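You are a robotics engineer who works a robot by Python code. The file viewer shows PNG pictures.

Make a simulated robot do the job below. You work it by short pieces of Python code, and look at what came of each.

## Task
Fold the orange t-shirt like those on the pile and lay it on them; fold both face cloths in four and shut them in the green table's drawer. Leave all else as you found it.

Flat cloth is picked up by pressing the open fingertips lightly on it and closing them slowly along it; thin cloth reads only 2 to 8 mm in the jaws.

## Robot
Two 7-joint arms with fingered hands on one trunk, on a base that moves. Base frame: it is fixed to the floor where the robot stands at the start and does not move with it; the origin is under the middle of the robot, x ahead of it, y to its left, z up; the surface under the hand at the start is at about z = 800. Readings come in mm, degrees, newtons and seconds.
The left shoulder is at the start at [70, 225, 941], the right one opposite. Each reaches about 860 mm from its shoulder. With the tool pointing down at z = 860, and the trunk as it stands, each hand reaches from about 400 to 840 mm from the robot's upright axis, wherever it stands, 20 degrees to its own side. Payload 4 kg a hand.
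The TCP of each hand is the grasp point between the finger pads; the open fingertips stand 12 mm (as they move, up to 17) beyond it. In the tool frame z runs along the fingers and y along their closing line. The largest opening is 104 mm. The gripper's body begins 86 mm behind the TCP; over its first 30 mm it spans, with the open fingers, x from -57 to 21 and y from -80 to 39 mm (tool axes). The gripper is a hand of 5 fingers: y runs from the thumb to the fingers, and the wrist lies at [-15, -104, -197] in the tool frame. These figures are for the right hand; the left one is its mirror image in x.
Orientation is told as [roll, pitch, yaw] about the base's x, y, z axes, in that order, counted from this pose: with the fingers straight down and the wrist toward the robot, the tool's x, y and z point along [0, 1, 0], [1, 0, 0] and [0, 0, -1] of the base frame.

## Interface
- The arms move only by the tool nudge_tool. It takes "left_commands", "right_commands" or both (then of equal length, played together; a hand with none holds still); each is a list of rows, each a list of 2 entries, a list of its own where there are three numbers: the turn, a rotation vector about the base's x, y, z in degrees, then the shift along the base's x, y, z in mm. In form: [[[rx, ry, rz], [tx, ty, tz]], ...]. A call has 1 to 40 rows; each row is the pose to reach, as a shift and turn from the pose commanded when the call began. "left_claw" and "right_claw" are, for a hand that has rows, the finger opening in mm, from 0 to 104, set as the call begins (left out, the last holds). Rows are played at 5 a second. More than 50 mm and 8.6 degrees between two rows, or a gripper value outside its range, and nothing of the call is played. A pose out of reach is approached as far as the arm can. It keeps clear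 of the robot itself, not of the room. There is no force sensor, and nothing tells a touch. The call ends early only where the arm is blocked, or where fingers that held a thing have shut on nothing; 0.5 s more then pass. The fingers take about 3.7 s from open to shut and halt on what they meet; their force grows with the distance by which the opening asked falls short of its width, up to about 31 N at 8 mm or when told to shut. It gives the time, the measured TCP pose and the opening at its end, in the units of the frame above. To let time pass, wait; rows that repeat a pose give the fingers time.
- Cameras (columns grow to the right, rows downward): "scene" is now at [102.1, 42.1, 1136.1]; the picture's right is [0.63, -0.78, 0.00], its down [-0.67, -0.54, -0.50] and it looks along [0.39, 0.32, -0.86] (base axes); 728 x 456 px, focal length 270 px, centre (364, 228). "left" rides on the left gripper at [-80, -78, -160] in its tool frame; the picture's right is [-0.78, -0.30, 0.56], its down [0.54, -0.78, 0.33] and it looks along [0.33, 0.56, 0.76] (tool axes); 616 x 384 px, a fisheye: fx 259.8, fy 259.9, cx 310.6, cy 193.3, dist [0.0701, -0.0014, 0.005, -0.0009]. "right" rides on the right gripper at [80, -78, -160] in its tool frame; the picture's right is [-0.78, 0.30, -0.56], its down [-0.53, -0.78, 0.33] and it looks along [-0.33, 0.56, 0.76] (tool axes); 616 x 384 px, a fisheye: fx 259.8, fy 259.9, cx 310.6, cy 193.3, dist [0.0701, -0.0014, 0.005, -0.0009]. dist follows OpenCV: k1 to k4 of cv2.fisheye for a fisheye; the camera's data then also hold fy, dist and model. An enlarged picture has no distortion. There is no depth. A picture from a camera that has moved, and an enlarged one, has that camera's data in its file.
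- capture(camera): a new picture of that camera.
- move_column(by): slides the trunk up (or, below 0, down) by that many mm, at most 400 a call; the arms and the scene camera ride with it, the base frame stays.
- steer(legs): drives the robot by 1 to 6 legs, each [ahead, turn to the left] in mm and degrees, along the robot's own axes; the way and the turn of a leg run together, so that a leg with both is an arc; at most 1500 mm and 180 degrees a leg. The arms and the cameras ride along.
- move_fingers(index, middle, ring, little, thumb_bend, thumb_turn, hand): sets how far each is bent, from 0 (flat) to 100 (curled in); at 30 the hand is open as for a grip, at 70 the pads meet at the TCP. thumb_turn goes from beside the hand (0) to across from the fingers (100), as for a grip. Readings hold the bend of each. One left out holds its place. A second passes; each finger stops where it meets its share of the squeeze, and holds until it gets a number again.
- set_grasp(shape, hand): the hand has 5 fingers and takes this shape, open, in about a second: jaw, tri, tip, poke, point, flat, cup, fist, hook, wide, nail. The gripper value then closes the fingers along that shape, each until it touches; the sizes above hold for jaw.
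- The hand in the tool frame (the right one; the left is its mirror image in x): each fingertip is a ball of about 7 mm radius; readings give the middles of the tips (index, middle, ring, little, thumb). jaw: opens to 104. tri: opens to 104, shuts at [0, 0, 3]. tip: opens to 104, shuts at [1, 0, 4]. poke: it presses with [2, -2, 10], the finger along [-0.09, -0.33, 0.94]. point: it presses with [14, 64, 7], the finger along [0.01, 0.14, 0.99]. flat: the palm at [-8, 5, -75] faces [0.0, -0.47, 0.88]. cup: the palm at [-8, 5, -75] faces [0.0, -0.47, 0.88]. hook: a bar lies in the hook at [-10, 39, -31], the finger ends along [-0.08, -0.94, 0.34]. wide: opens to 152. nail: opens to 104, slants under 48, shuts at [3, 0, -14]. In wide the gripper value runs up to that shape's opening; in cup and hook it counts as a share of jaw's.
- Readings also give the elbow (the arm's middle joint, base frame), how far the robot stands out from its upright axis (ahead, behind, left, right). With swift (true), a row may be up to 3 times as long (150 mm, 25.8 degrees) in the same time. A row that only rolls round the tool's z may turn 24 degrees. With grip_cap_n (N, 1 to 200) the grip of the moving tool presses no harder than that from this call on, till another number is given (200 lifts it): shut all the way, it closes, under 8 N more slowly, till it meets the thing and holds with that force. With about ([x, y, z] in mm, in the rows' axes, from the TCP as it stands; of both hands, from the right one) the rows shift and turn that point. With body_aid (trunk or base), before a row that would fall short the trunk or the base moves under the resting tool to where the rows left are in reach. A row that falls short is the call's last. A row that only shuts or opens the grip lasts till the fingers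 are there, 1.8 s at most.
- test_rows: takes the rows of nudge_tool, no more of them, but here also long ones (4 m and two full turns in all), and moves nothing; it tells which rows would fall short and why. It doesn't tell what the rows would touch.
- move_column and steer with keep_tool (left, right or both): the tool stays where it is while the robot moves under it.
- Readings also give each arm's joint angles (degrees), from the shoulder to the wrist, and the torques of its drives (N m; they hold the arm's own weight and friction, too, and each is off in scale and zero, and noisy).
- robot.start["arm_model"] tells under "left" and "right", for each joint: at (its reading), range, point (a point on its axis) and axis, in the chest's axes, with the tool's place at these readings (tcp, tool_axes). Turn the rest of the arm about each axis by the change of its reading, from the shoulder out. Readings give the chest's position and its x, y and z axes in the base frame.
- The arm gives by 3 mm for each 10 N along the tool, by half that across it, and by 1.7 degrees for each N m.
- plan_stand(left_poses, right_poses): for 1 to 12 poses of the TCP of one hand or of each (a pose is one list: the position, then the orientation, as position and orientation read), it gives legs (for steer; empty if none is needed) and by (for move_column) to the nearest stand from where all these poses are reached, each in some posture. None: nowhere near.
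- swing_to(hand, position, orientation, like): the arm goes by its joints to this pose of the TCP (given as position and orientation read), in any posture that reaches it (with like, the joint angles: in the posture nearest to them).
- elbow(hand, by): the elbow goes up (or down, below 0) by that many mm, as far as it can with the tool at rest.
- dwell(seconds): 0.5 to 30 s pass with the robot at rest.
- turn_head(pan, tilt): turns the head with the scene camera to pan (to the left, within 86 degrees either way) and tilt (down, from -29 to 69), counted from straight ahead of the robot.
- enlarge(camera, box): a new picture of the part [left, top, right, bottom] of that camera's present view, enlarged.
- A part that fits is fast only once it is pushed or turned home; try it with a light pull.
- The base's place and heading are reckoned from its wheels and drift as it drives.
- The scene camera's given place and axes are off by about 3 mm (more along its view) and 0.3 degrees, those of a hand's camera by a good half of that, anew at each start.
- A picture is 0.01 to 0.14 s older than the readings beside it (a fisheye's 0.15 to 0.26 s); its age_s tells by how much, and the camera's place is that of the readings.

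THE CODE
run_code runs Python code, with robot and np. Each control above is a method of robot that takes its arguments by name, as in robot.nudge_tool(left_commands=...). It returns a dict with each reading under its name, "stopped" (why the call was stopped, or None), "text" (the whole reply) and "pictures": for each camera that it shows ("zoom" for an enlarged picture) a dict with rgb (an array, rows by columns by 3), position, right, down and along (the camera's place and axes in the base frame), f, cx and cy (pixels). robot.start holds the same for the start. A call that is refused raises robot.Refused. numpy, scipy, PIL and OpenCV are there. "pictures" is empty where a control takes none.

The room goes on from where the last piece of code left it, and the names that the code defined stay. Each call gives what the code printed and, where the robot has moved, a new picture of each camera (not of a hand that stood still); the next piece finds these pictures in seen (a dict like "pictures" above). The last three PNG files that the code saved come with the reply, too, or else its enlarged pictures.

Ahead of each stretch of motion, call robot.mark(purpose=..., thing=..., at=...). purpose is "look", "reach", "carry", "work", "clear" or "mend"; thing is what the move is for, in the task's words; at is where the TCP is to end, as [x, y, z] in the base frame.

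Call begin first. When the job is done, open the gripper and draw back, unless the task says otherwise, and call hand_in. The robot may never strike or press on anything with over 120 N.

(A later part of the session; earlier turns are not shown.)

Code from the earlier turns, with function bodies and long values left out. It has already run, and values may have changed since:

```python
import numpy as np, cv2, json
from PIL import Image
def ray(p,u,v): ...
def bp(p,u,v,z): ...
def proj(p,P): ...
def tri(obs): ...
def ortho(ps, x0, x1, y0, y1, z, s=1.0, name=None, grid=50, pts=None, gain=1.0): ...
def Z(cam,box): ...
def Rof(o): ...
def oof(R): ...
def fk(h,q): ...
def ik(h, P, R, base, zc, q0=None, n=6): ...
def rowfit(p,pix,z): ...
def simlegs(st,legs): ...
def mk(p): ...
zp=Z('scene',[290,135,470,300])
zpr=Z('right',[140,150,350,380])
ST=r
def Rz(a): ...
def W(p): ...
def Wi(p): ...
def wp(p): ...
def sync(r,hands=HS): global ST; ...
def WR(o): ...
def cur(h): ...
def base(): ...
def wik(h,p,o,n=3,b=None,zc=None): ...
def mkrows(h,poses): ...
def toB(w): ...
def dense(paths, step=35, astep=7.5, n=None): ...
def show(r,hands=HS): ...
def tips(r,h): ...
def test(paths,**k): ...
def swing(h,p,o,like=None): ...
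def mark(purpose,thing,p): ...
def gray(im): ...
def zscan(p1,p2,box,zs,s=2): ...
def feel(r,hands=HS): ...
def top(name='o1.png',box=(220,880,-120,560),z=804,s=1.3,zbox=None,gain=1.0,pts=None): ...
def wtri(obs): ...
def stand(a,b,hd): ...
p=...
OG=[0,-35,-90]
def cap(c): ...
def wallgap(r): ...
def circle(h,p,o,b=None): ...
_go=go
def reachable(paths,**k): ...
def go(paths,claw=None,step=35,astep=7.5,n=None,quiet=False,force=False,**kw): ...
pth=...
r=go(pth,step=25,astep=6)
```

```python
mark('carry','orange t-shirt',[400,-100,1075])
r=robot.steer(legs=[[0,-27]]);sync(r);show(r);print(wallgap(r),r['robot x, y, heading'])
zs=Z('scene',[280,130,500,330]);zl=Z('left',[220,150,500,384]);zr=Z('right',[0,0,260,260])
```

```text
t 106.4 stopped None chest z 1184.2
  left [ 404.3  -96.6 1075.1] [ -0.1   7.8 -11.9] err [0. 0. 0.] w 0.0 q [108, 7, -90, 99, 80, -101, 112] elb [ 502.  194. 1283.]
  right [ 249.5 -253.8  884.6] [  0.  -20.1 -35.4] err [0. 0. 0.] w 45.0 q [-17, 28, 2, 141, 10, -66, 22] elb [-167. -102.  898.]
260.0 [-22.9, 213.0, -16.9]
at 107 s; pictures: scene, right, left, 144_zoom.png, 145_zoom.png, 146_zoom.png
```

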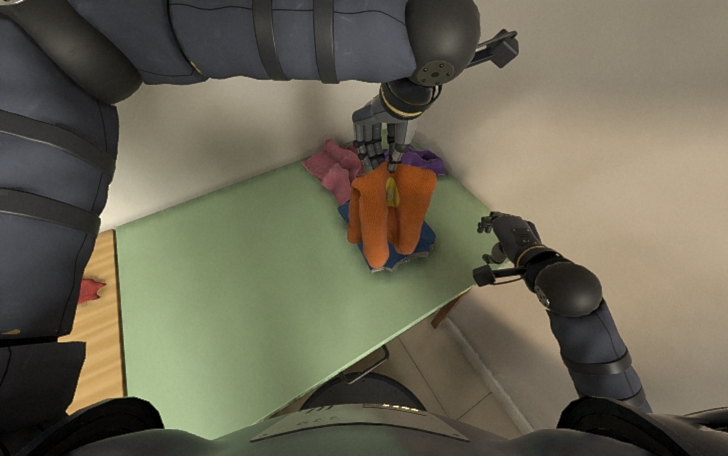

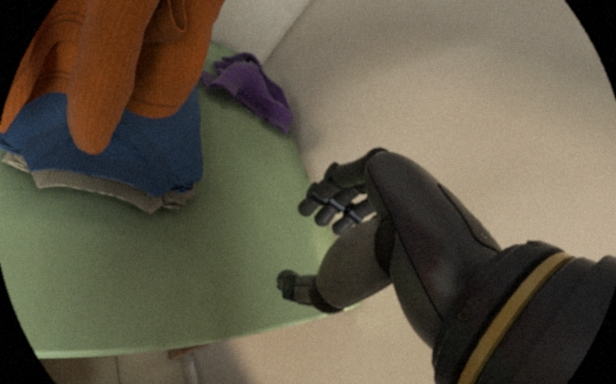

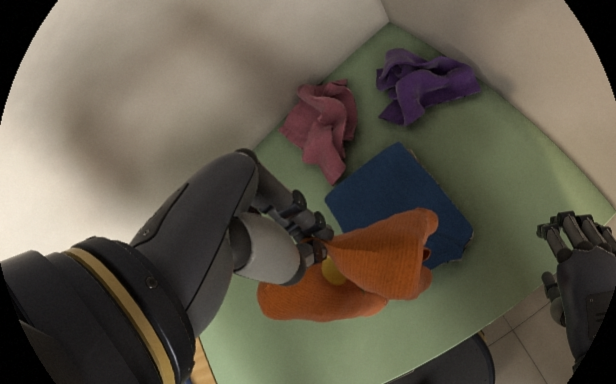

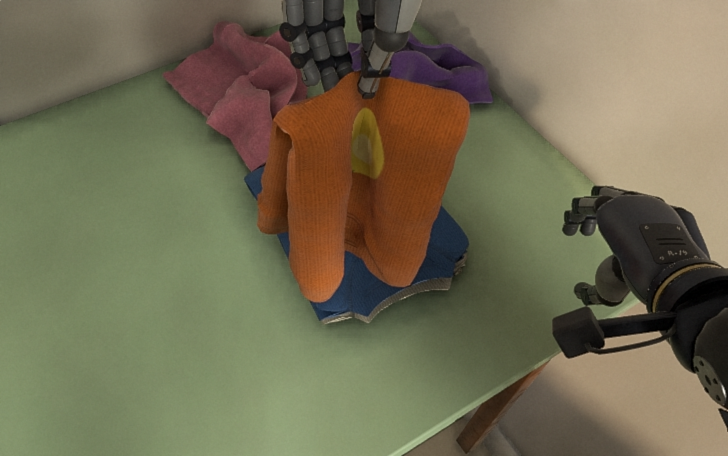

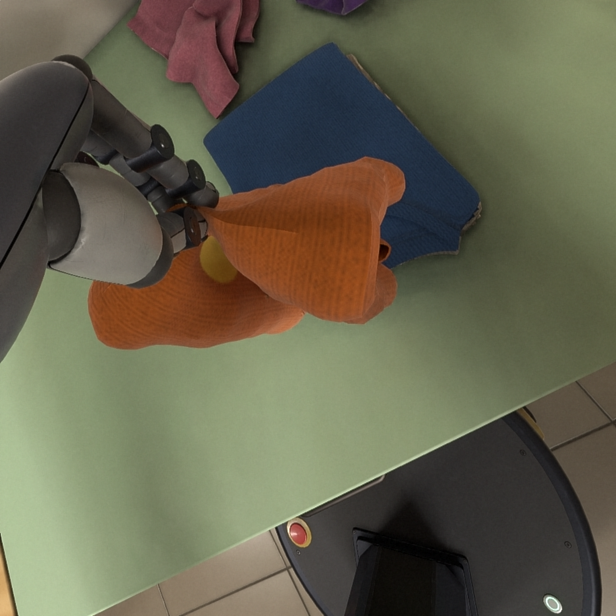

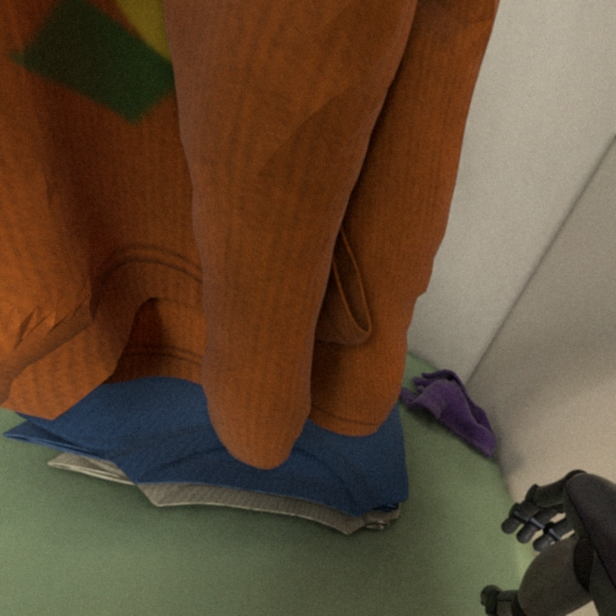

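```python
print('R wing low',wtri([(zs,402,286),(zr,266,468)]))
print('L wing low',wtri([(zs,320,301),(zr,48,419)]))
print('R top corner',wtri([(zs,466,102),(zl,362,322)]))
print('L top corner',wtri([(zs,278,115),(zl,98,300)]))
print('hem R',wtri([(zr,385,428),(zl,404,180)]))
print('pile neck R',wtri([(zs,452,277),(zr,358,517),(zl,462,232)]))
print('pile corner R',wtri([(zs,468,247),(zr,408,498),(zl,481,203)]))
print('pile far L',wtri([(zs,245,180),(zl,205,140)]))
print('pile neck L',wtri([(zs,370,313),(zr,136,484)]))
ortho(wp(zl),280,700,-330,50,832,s=2,name='o1.png')
ortho(wp(zs),280,700,-330,50,832,s=2,name='o2.png')
```

```text
R wing low ([341.7, -113.1, 843.3], [3.4, 3.4])
L wing low ([378.6, -37.6, 822.6], [2.5, 2.5])
R top corner ([333.9, -126.6, 1087.2], [4.3, 4.3])
L top corner ([410.7, -22.1, 1067.9], [5.1, 5.1])
hem R ([383.1, -180.7, 874.9], [2.0, 2.0])
pile neck R ([332.9, -179.2, 807.2], [2.7, 4.7, 4.1])
pile corner R ([340.8, -207.6, 833.1], [3.9, 3.5, 0.4])
pile far L ([561.8, -60.7, 819.0], [1.0, 1.0])
pile neck L ([337.6, -70.0, 826.8], [2.2, 2.2])
at 107 s; pictures: o1.png, o2.png
```

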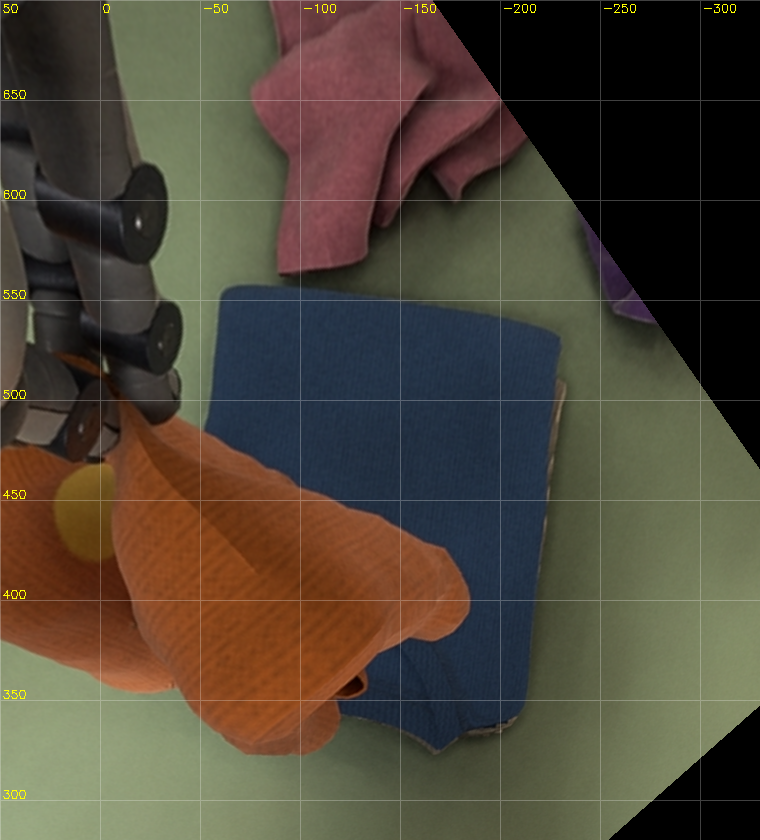

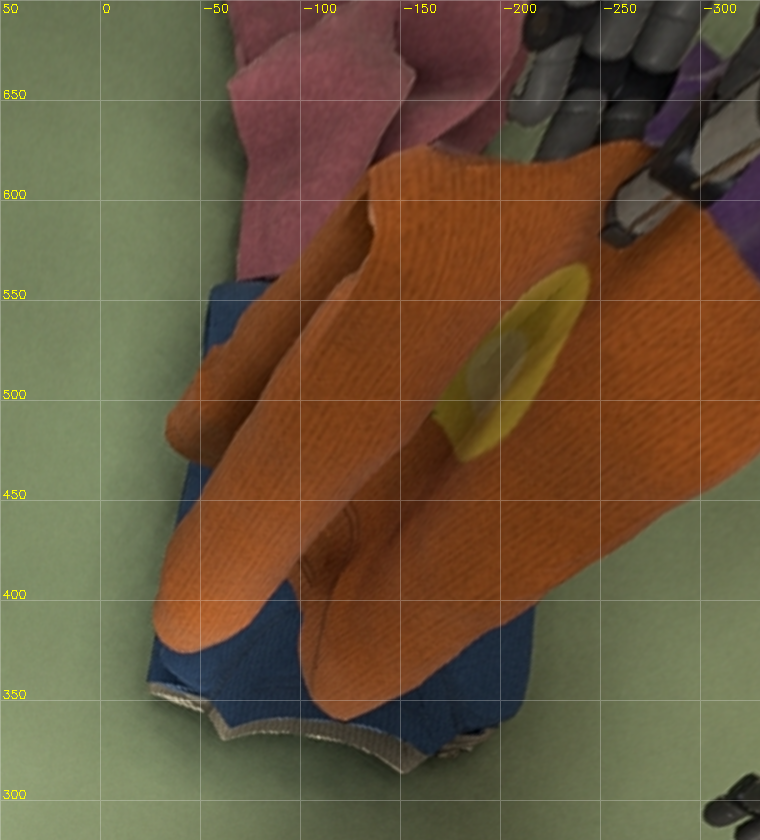

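```python
piv=np.array([350,-118,835.]);dv=Rz(-7)@[1,0,0]
def arc(th,R): return piv+dv*R*np.sin(np.radians(th))+np.array([0,0,R*np.cos(np.radians(th))])
p1=[([345,-110,1075],[0,12,-3]),([334,-112,1055],[0,12,-2]),([335,-112,1034],[0,12,-2]),(arc(10,197),[0,15,-2]),(arc(25,196),[0,20,-3]),(arc(42,196),[0,26,-4])]
p2=[(arc(58,196),[0,32,-5]),(arc(72,196),[0,37,-7]),(arc(82,196),[0,40,-7])]
print(reachable({'left':p1+p2},step=18))
mark('carry','orange t-shirt',arc(82,196))
r=go({'left':p1},step=[18,10,10,14,16,16])
zs=Z('scene',[280,130,500,330]);zr=Z('right',[0,0,300,260])
```

```text
(True, 'every row is in reach\nleft fingertips at the last pose, as now bent (base frame): [[560.0, 26.0, 858.0], [559.0, 45.0, 854.0], [554.0, 60.0, 861.0], [560.0, 77.0, 870.0], [552.0, 34.0, 866.0]]')
t 114.2 stopped None chest z 1183.9
  left [ 479.9 -133.9  980.3] [-0.1 26.  -4.2] err [-0.2  0.1 -0.4] w 0.0 q [97, 8, -98, 75, 88, -87, 98] elb [ 513.  190. 1224.]
at 114 s; pictures: scene, left, 151_zoom.png, 152_zoom.png
```

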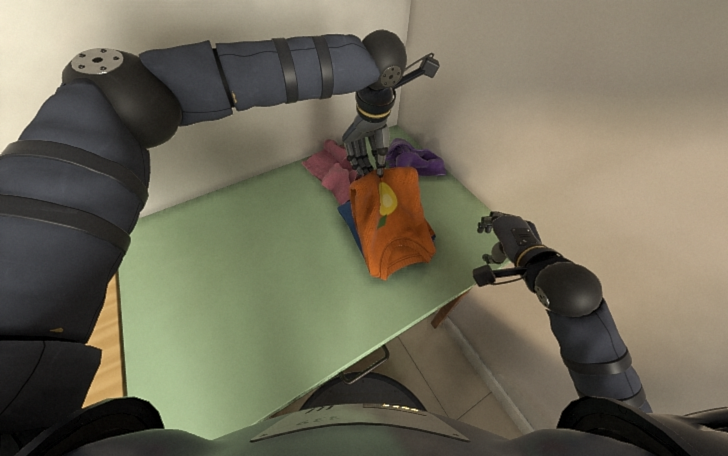

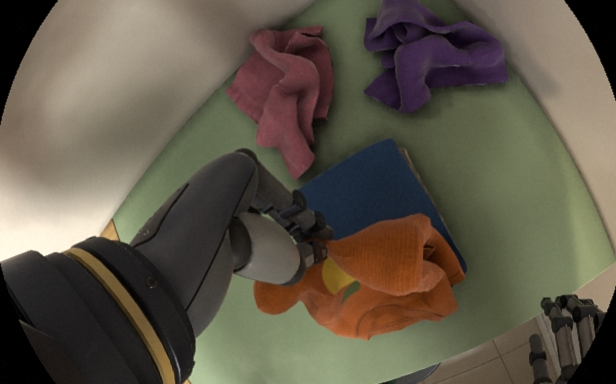

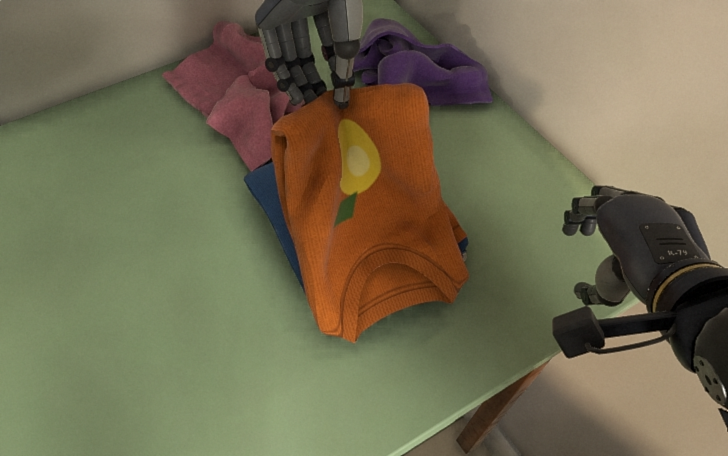

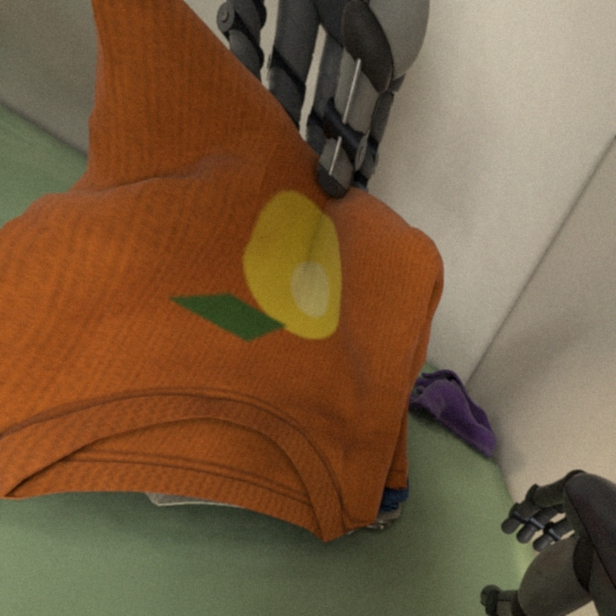

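```python
r=go({'left':p2},step=16)
zs=top('o1.png',box=(280,700,-330,50),z=850,s=2)
zr=Z('right',[0,0,300,260]);Image.fromarray(zr['rgb']).save('o2.png')
ortho(wp(cap('left')),280,700,-330,50,850,s=2,name='o3.png')
```

```text
t 120.0 stopped None chest z 1183.9
  left [ 542.2 -141.4  862.3] [-0.1 40.1 -7.3] err [-0.5  0.3  0. ] w 0.0 q [81, 1, -95, 40, 91, -82, 67] elb [ 490.  157. 1133.]
at 121 s; pictures: scene, left, o1.png, o2.png, o3.png
```

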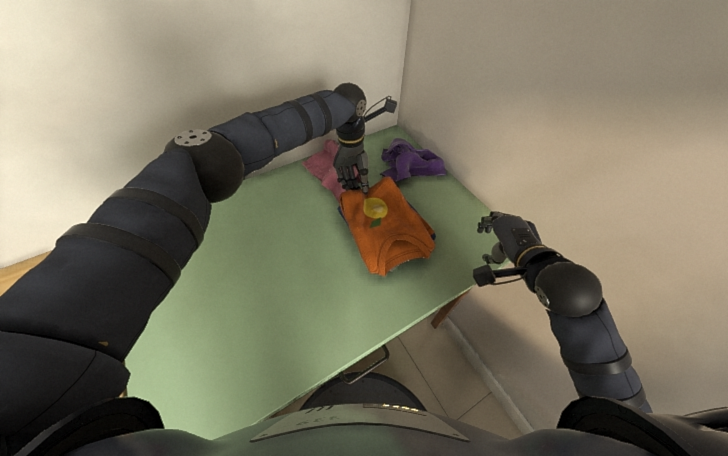

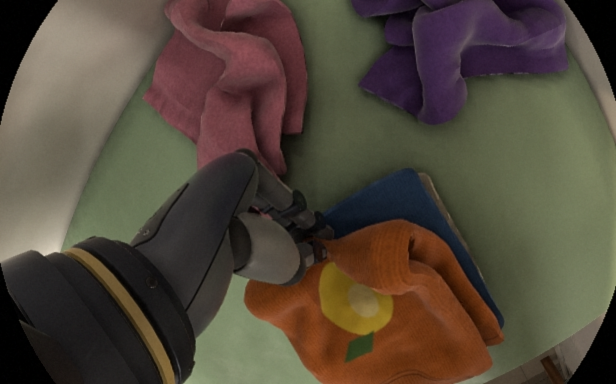

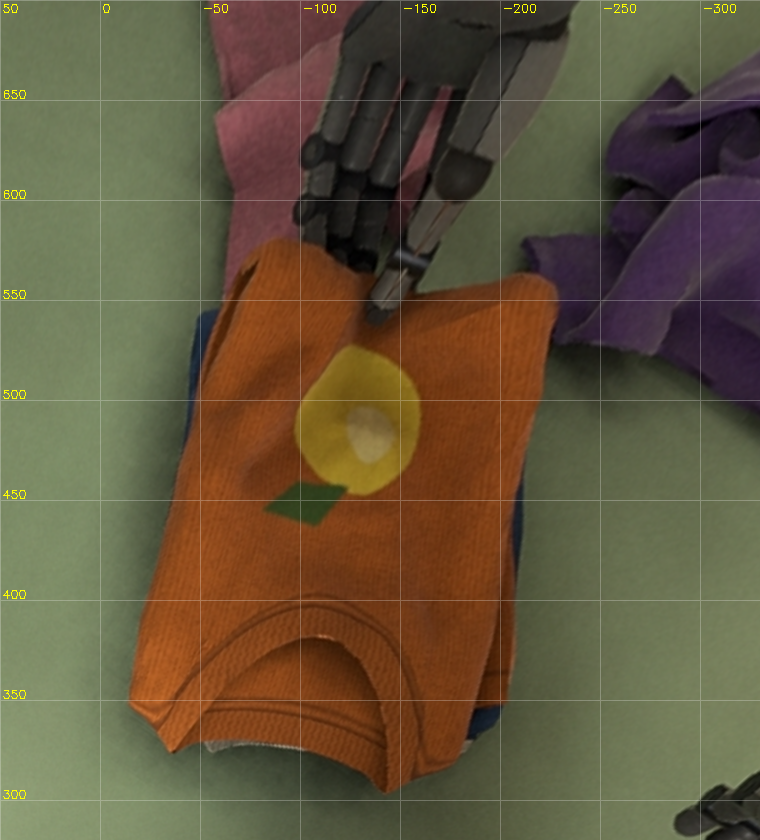

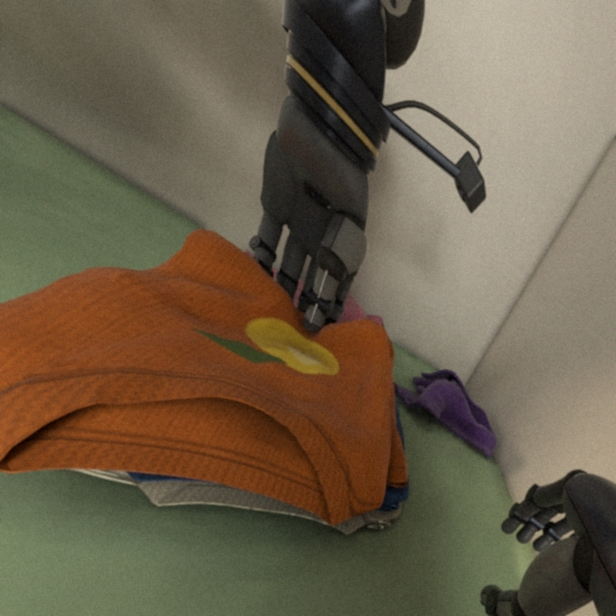

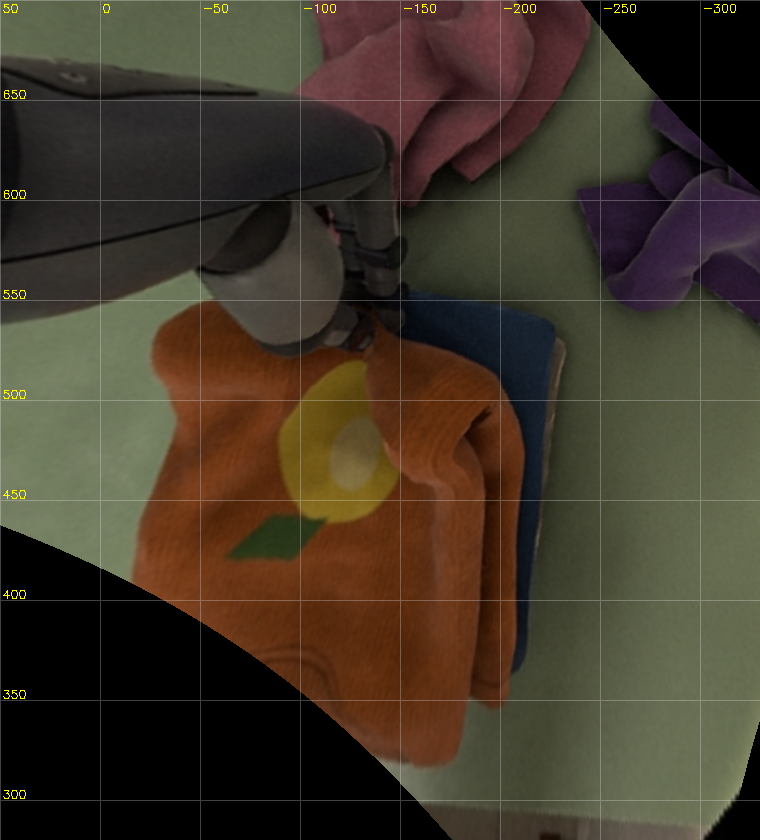

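```python
o=[0,40,-7]
r=go({'left':[([554,-143,860],o)]},step=6,quiet=True)
mark('clear','orange t-shirt',[600,-120,930])
r=go({'left':[([555,-143,862],o),([585,-145,880],o),([600,-120,935],[0,30,-10])]},claw=24,n=[4,3,2],step=25)
zs=top('o1.png',box=(280,700,-330,50),z=850,s=2)
zr=Z('right',[0,0,300,260]);Image.fromarray(zr['rgb']).save('o2.png')
```

```text
t 124.8 stopped None chest z 1183.7
  left [ 599.6 -120.5  935. ] [ -0.1  29.9 -10. ] err [-0.4 -0.5  0. ] w 23.0 q [91, 8, -98, 49, 89, -82, 67] elb [ 516.  189. 1185.]
at 125 s; pictures: scene, left, o1.png, o2.png
```

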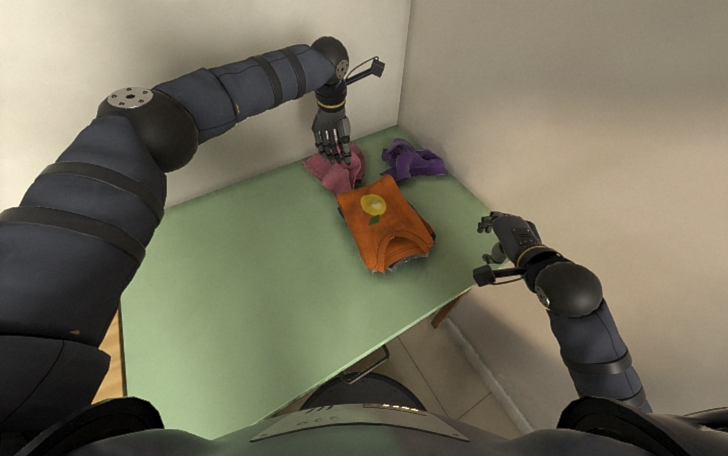

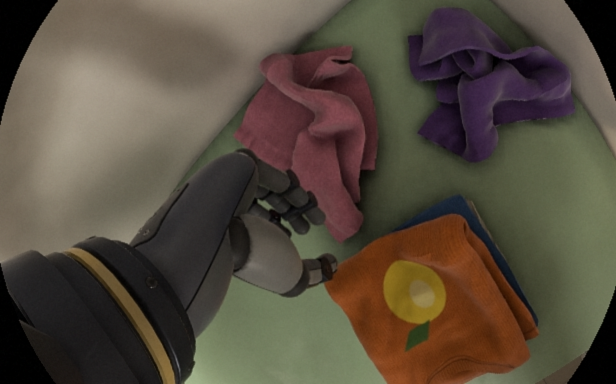

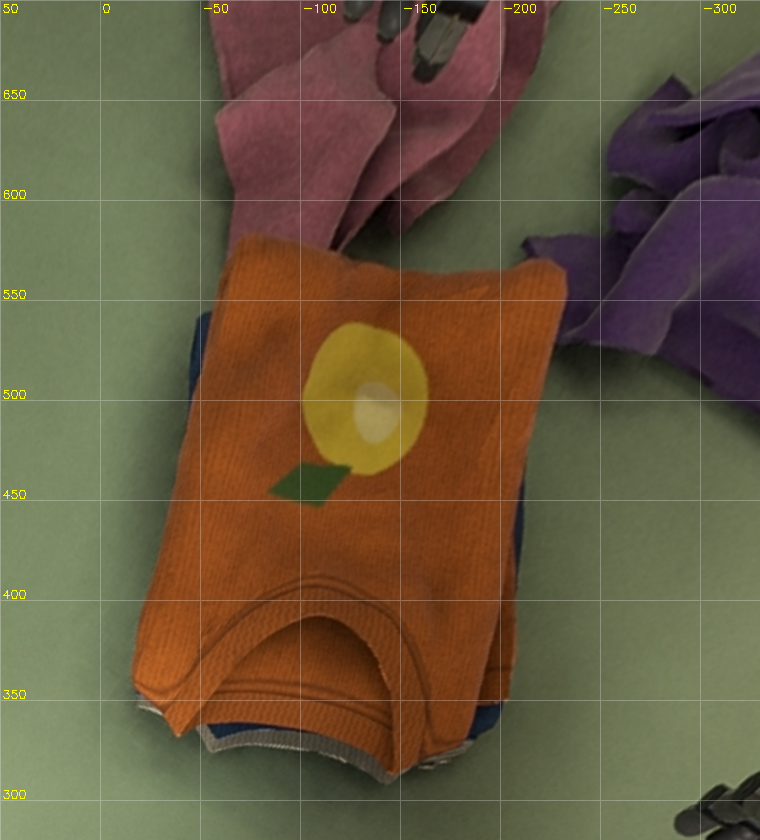

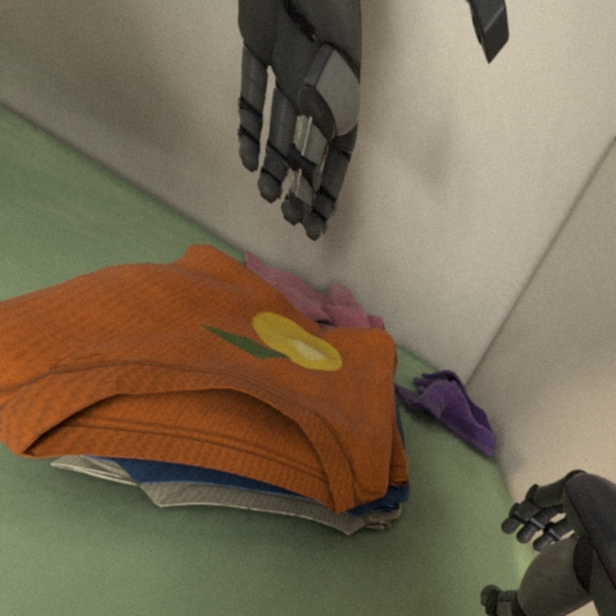

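```python
zl=Z('left',[310,180,560,384]);zs=Z('scene',[320,165,450,285]);zr=Z('right',[0,0,260,260])
```

```text
at 125 s; pictures: 169_zoom.png, 170_zoom.png, 171_zoom.png
```

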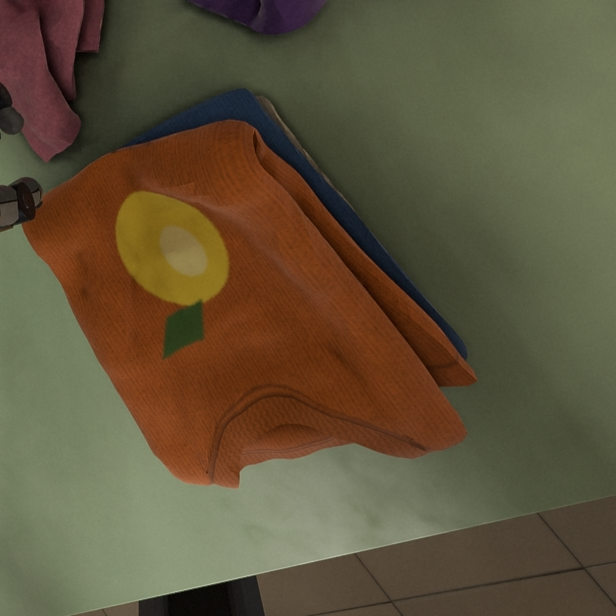

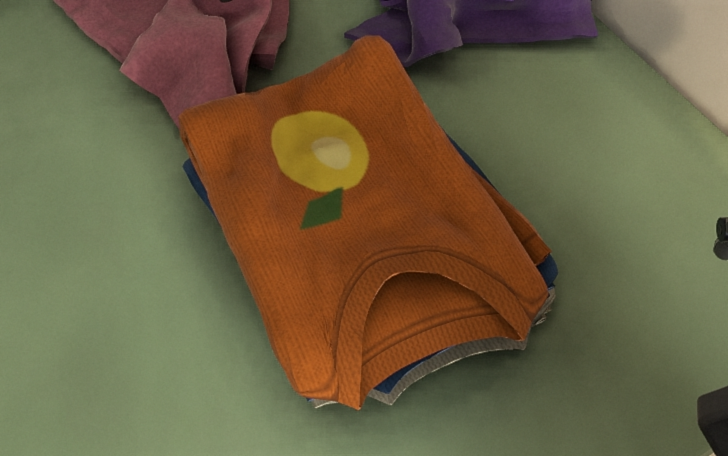

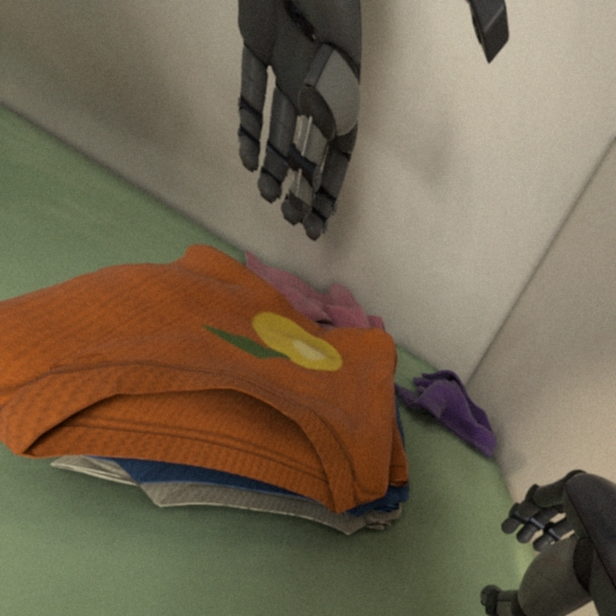

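```python
print('leaf tip',wtri([(zl,163,359),(zs,300,229),(zr,203,326)]))
print('print mid',wtri([(zl,184,251),(zs,331,152),(zr,307,350)]))
print('neck L',wtri([(zl,238,488),(zs,360,409),(zr,20,455)]))
print('neck R',wtri([(zs,526,341),(zr,338,512)]))
print('far R',wtri([(zl,243,128),(zs,378,40),(zr,390,337)]))
print('far L',wtri([(zl,25,225),(zs,185,113),(zr,195,246)]))
print('hem R',wtri([(zl,477,380),(zs,550,252),(zr,409,481)]))
print('blue far R',wtri([(zl,243,88),(zp,371,195)]))
```

```text
leaf tip ([444.4, -78.1, 866.3], [0.8, 1.3, 0.9])
print mid ([487.5, -133.4, 859.4], [1.1, 1.2, 0.4])
neck L ([335.1, -43.8, 839.5], [1.0, 1.0, 0.1])
neck R ([314.3, -152.4, 841.5], [0.7, 0.7])
far R ([533.3, -204.7, 889.9], [3.9, 3.1, 3.2])
far L ([561.3, -64.4, 869.0], [2.2, 3.6, 4.0])
hem R ([349.4, -203.8, 850.6], [1.4, 1.3, 2.6])
blue far R ([536.7, -225.9, 835.3], [1.4, 1.4])
at 125 s; pictures: none, as the robot has not moved
```

```python
CP1=Z('left',[215,30,415,250]);CV1=Z('left',[390,0,590,180])
mark('work','orange t-shirt',[525,-208,856])
o=[0,8,-25]
r=go({'left':[([520,-178,925],o),([519,-190,895],o),([524,-207,868],o),([524,-208,853],o)]},step=[35,20,14,8],claw=14)
mark('clear','orange t-shirt',[530,-150,950])
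r=go({'left':[([524,-205,900],o),([540,-130,965],[0,5,-25])]},step=[20,35])
CP2=Z('left',[215,30,415,250]);zs=Z('scene',[290,120,470,290])
Image.fromarray(CP1['rgb']).save('o1.png');Image.fromarray(CV1['rgb']).save('o2.png');Image.fromarray(zs['rgb']).save('o3.png')
```

```text
t 127.5 stopped None chest z 1185.2
  left [ 523.7 -208.   853.3] [  0.1   8.1 -25.1] err [-0.3  0.   0.3] w 13.3 q [82, -4, -102, 57, 60, -69, 80] elb [ 475.  139. 1137.]
t 129.1 stopped None chest z 1184.0
  left [ 539.7 -129.3  964.8] [ -0.1   4.7 -25. ] err [-0.3  0.7 -0.2] w 13.3 q [88, 15, -90, 86, 56, -85, 83] elb [ 534.  225. 1172.]
at 129 s; pictures: scene, left, o1.png, o2.png, o3.png
```

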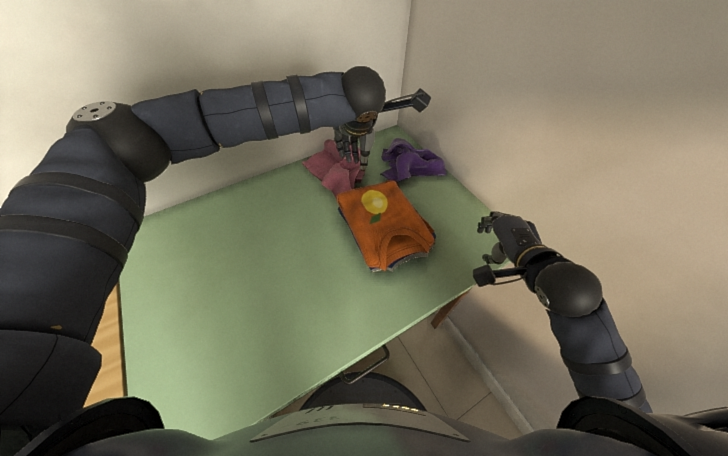

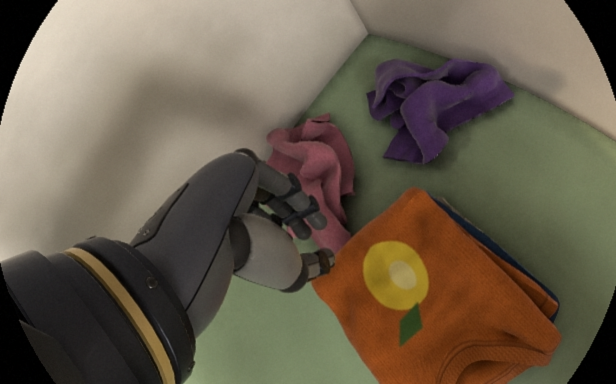

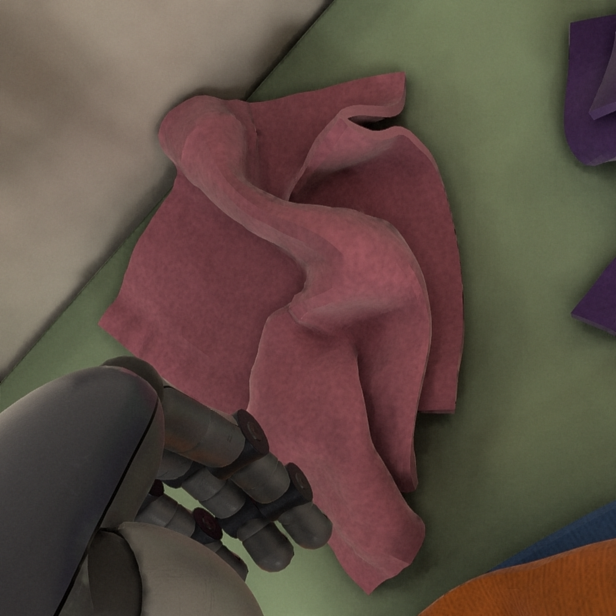

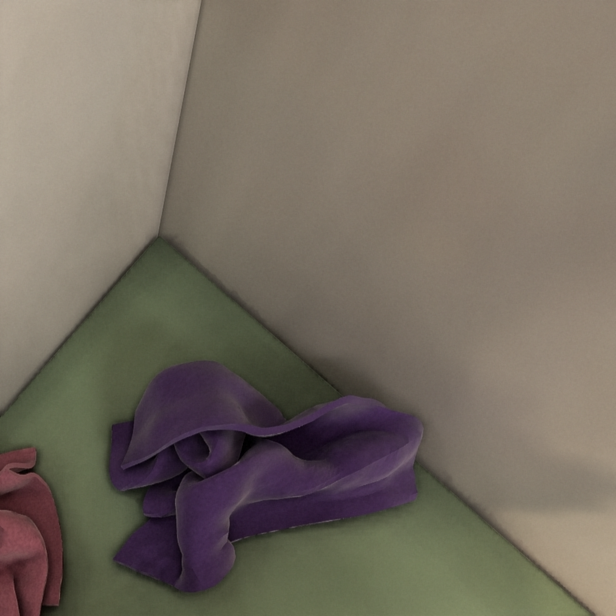

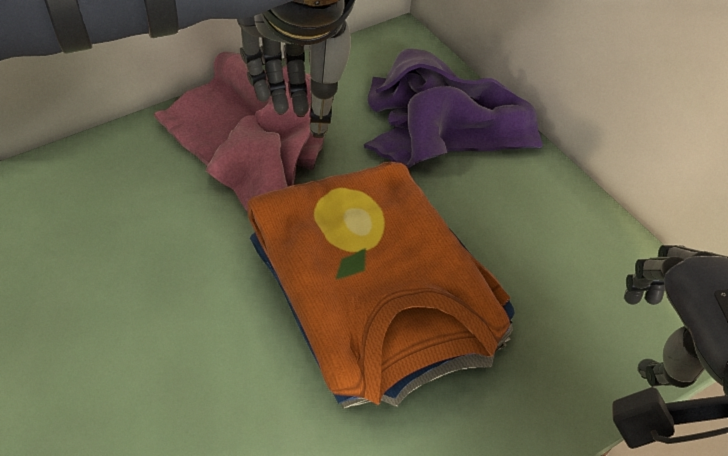

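```python
FA=13.2
ps=cap('scene');pl_=cap('left')
ortho(wp(ps),150,900,-450,600,801,s=1.0,name='o1.png',grid=50)
zs=Z('scene',[295,125,385,200])
Image.fromarray(zs['rgb']).save('o2.png')
ortho(wp(CP1),520,860,-250,50,808,s=2.4,name='o3.png')
print(Wi(ST['chest position']))
```

```text
[  27.10937141  214.98981832 1184.        ]
at 129 s; pictures: o1.png, o2.png, o3.png
```

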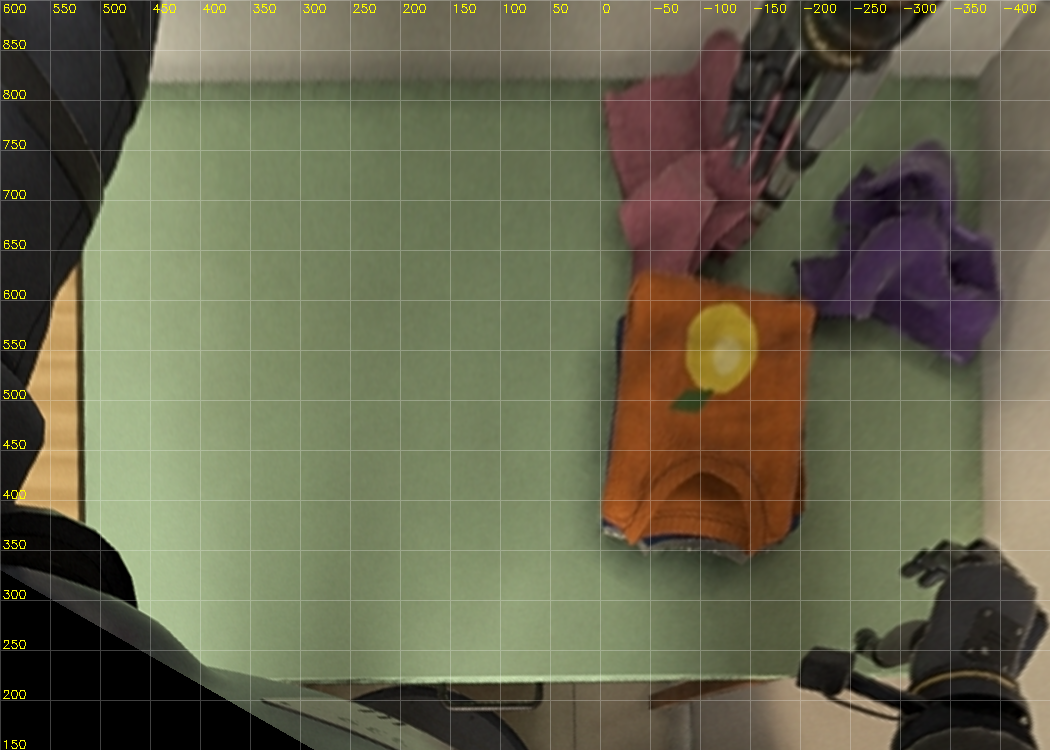

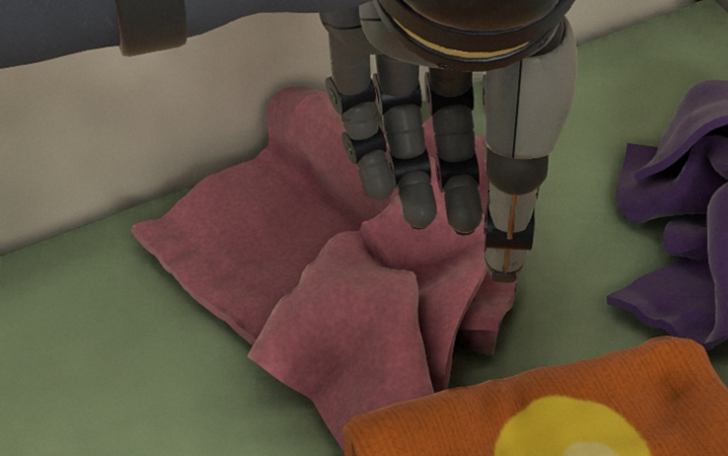

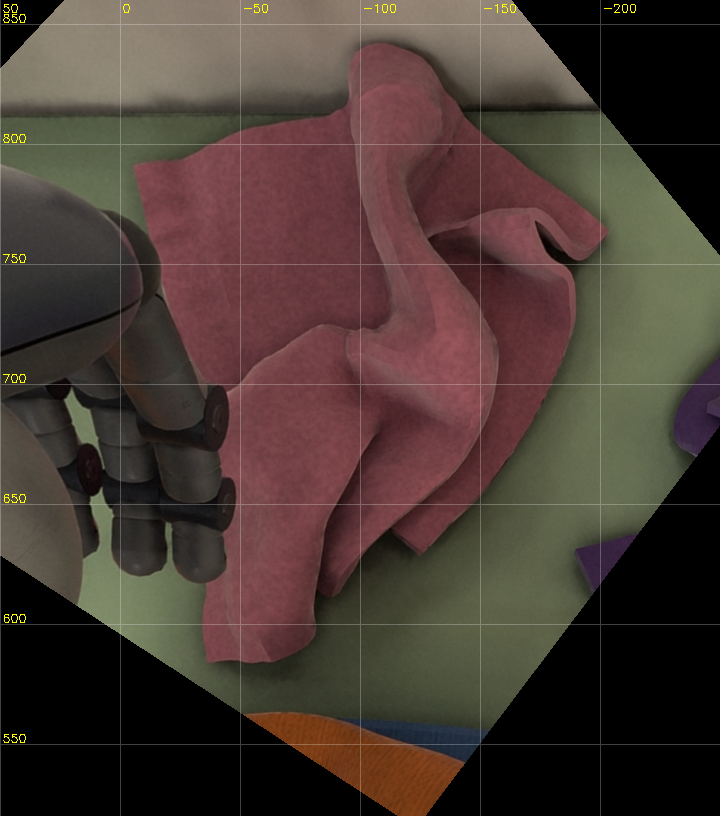

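```python
for nme,a,b,c in [('P1',(157,75),(257,32),(99,323)),('P2',(211,213),(219,246),(369,593)),('P3',(292,165),(334,218),(455,412)),('P4',(333,68),(425,119),(404,72)),('P2 curl',(254,198),(272,247),(425,535)),('bump',(181,145),(231,148),None)]:
    X,e=wtri([(zp,*a),(zpr,*b)]);print(nme,X,e, Wi(bp(CP1,*c,X[2])).round(1) if c else '')
print('orange far L',Wi(Rz(18)@[561.3,-64.4,869]))
CV2=Z('left',[355,40,525,180]);zs=Z('scene',[370,125,460,195])
Image.fromarray(np.clip(CV2['rgb']*1.6,0,255).astype(np.uint8)).save('o1.png');Image.fromarray(np.clip(zs['rgb']*1.6,0,255).astype(np.uint8)).save('o2.png');CVs=zs
```

```text
P1 [790.2, 2.2, 817.7] [1.6, 1.6] [785.3 -11.2 817.7]
P2 [585.9, -29.5, 812.3] [2.8, 2.8] [584.9 -39.  812.3]
P3 [633.4, -120.2, 808.6] [3.0, 3.0] [ 628.7 -125.7  808.6]
P4 [769.2, -195.8, 807.7] [2.0, 2.0] [ 764.1 -203.6  807.7]
P2 curl [594.3, -72.6, 813.0] [1.7, 1.7] [591.7 -79.4 813. ]
bump [665.7, -11.4, 829.7] [1.7, 1.7] 
orange far L [564.72029501 -17.20576667 869.        ]
at 129 s; pictures: o1.png, o2.png
```

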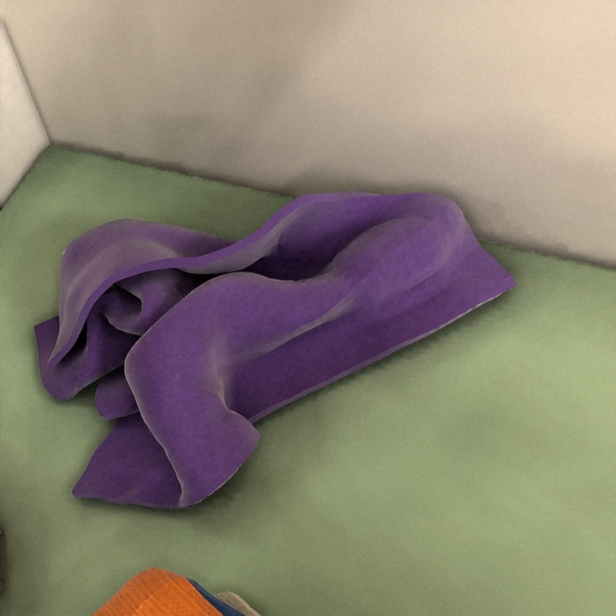

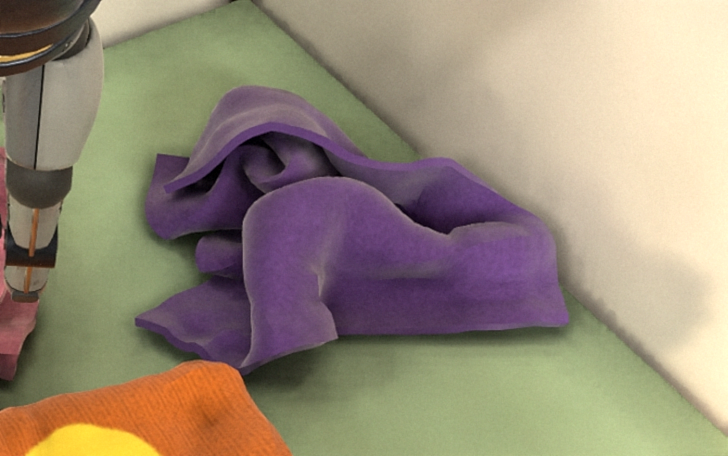

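```python
def wallgap(r):
    e=Wi(r['right_elbow']);return round(float(e[1]+380),0)
print(cur('left'),cur('right'))
pr,orr=cur('right')
O=[0,0,-90]
mark('reach','pink face cloth',[604,-54,812])
r=go({'left':[([590,-60,930],[0,0,-65]),([604,-53,865],O)],'right':[(pr+[25,25,40],orr),(pr+[45,45,65],orr+[0,5,0])]},claw={'left':30},step=30);print(wallgap(r))
p=cap('left')
ortho(wp(p),520,760,-180,60,812,s=3,name='o1.png',pts=tips(r,'left'))
```

```text
(array([548.98426363, -84.3580363 , 965.        ]), array([ 3.18055468e-15,  5.00000000e+00, -2.02000000e+01])) (array([ 269.84081168, -232.04938344,  884.6       ]), array([  0. , -20.1, -30.6]))
right hand would fall short: row 7, 8, 9 (row 7: joint 4 at its end (1 is at the shoulder); short by 6.0 mm and 0.0 degrees; another posture of the arm reaches the last pose; with body_aid the robot looks for a place from which the rows are in reach)
left fingertips at the last pose, as now bent (base frame): [[597.0, 71.0, 861.0], [613.0, 75.0, 861.0], [630.0, 78.0, 865.0], [644.0, 79.0, 877.0], [596.0, 101.0, 862.0]]
right fingertips at the last pose, as now bent (base frame): [[378.0, -113.0, 953.0], [374.0, -130.0, 954.0], [367.0, -146.0, 956.0], [361.0, -160.0, 969.0], [322.0, -102.0, 939.0]]
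Traceback (most recent call last):
  File "code52", line 8, in <module>
    r=go({'left':[([590,-60,930],[0,0,-65]),([604,-53,865],O)],'right':[(pr+[25,25,40],orr),(pr+[45,45,65],orr+[0,5,0])]},claw={'left':30},step=30);print(wallgap(r))
  File "code39", line 12, in go
    if not ok: print(txt[:900]);raise RuntimeError('not in reach; nothing moved')
                                ^^^^^^^^^^^^^^^^^^^^^^^^^^^^^^^^^^^^^^^^^^^^^^^^^
RuntimeError: not in reach; nothing moved
at 129 s; pictures: scene
```

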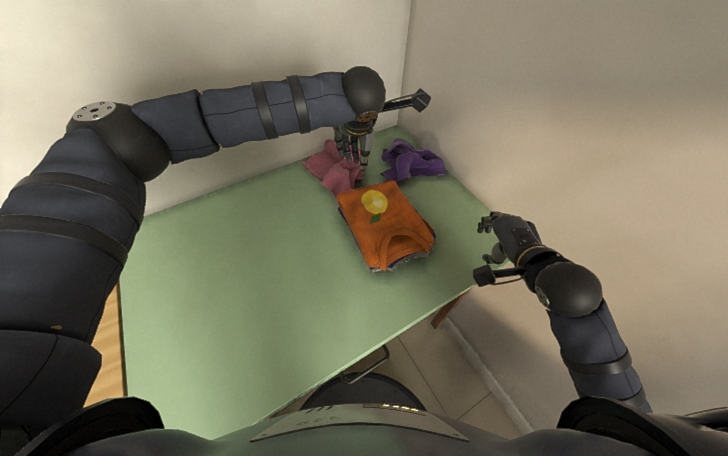

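```python
r=go({'left':[([590,-60,930],[0,0,-65]),([604,-53,865],O)],'right':[(pr+[50,10,40],orr),(pr+[80,20,65],orr+[0,5,5])]},claw={'left':30},step=30);print(wallgap(r))
p=cap('left')
ortho(wp(p),520,760,-180,60,812,s=3,name='o1.png',pts=tips(r,'left'))
```

```text
t 131.8 stopped None chest z 1183.8
  left [602.8 -53.6 864.7] [ -0.2   0.  -90.2] err [-1.2 -0.6 -0.3] w 28.1 q [75, 27, -87, 72, 91, -47, -21] elb [ 520.  342. 1107.]
  right [ 350.3 -212.   949.9] [ -0.  -15.1 -25.5] err [0.5 0.  0.3] w 45.0 q [13, 24, -10, 135, 15, -91, 21] elb [ -13. -172.  893.]
208.0
at 132 s; pictures: scene, right, left, o1.png
```

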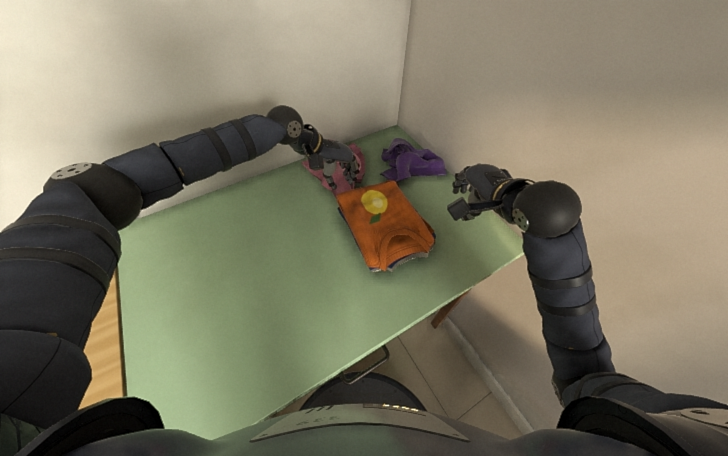

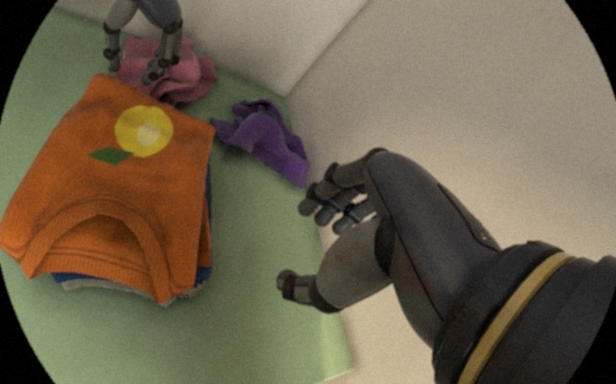

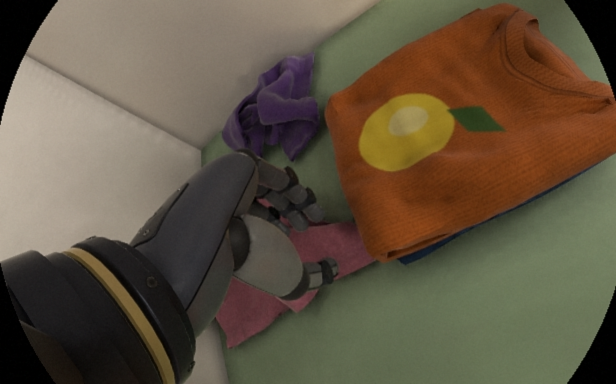

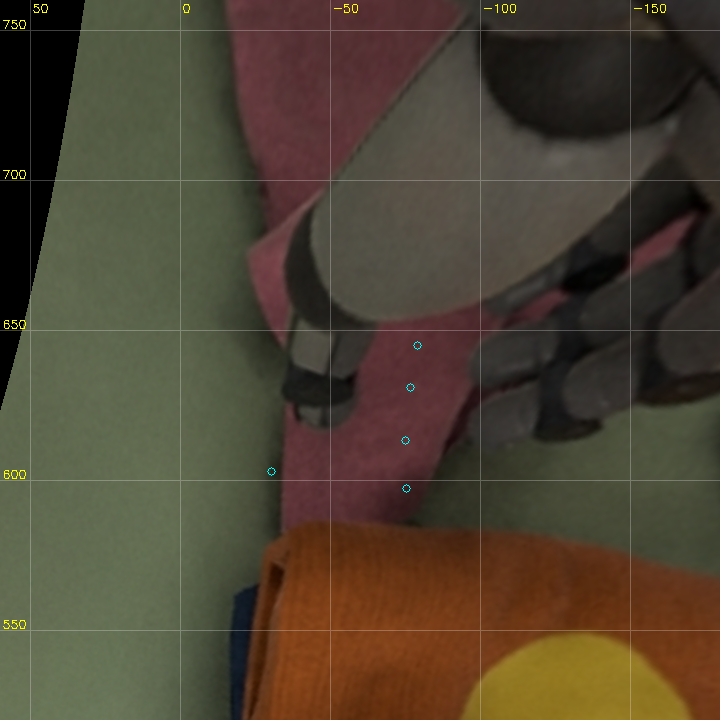

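```python
r=go({'left':[([604,-57,835],O),([604,-57,812],O)]},claw=37,step=[15,8],quiet=True);feel(r,['left'])
r=go({'left':[([604,-57,812],O)]},claw=0,n=8,quiet=True);feel(r,['left'])
mark('carry','pink face cloth',[620,60,900])
r=go({'left':[([612,-45,850],O),([625,0,890],O),([630,60,905],[0,0,-85])]},step=20)
zs=Z('scene',[230,120,420,260])
```

```text
left cmd z 812.0 z 817.2 o [0.3, -0.6, -76.9] w 36.4 tq [13.6, 0.58, 4.54, 1.34, -0.13, -0.09, 0.26] tipz [813.4, 815.4, 816.6, 829.7, 814.2]
left cmd z 812.0 z 817.6 o [0.3, -0.4, -77.0] w 0.0 tq [14.08, 1.71, 4.72, 0.3, -0.18, -0.17, 0.21] tipz [812.8, 813.9, 817.9, 830.2, 813.6]
t 139.4 stopped None chest z 1184.5
  left [629.7  60.  905.1] [  0.1  -0.3 -85.2] err [-0.3 -0.   0.1] w 0.0 q [77, 46, -85, 88, 92, -49, -19] elb [ 517.  452. 1131.]
at 140 s; pictures: scene, left, 198_zoom.png
```

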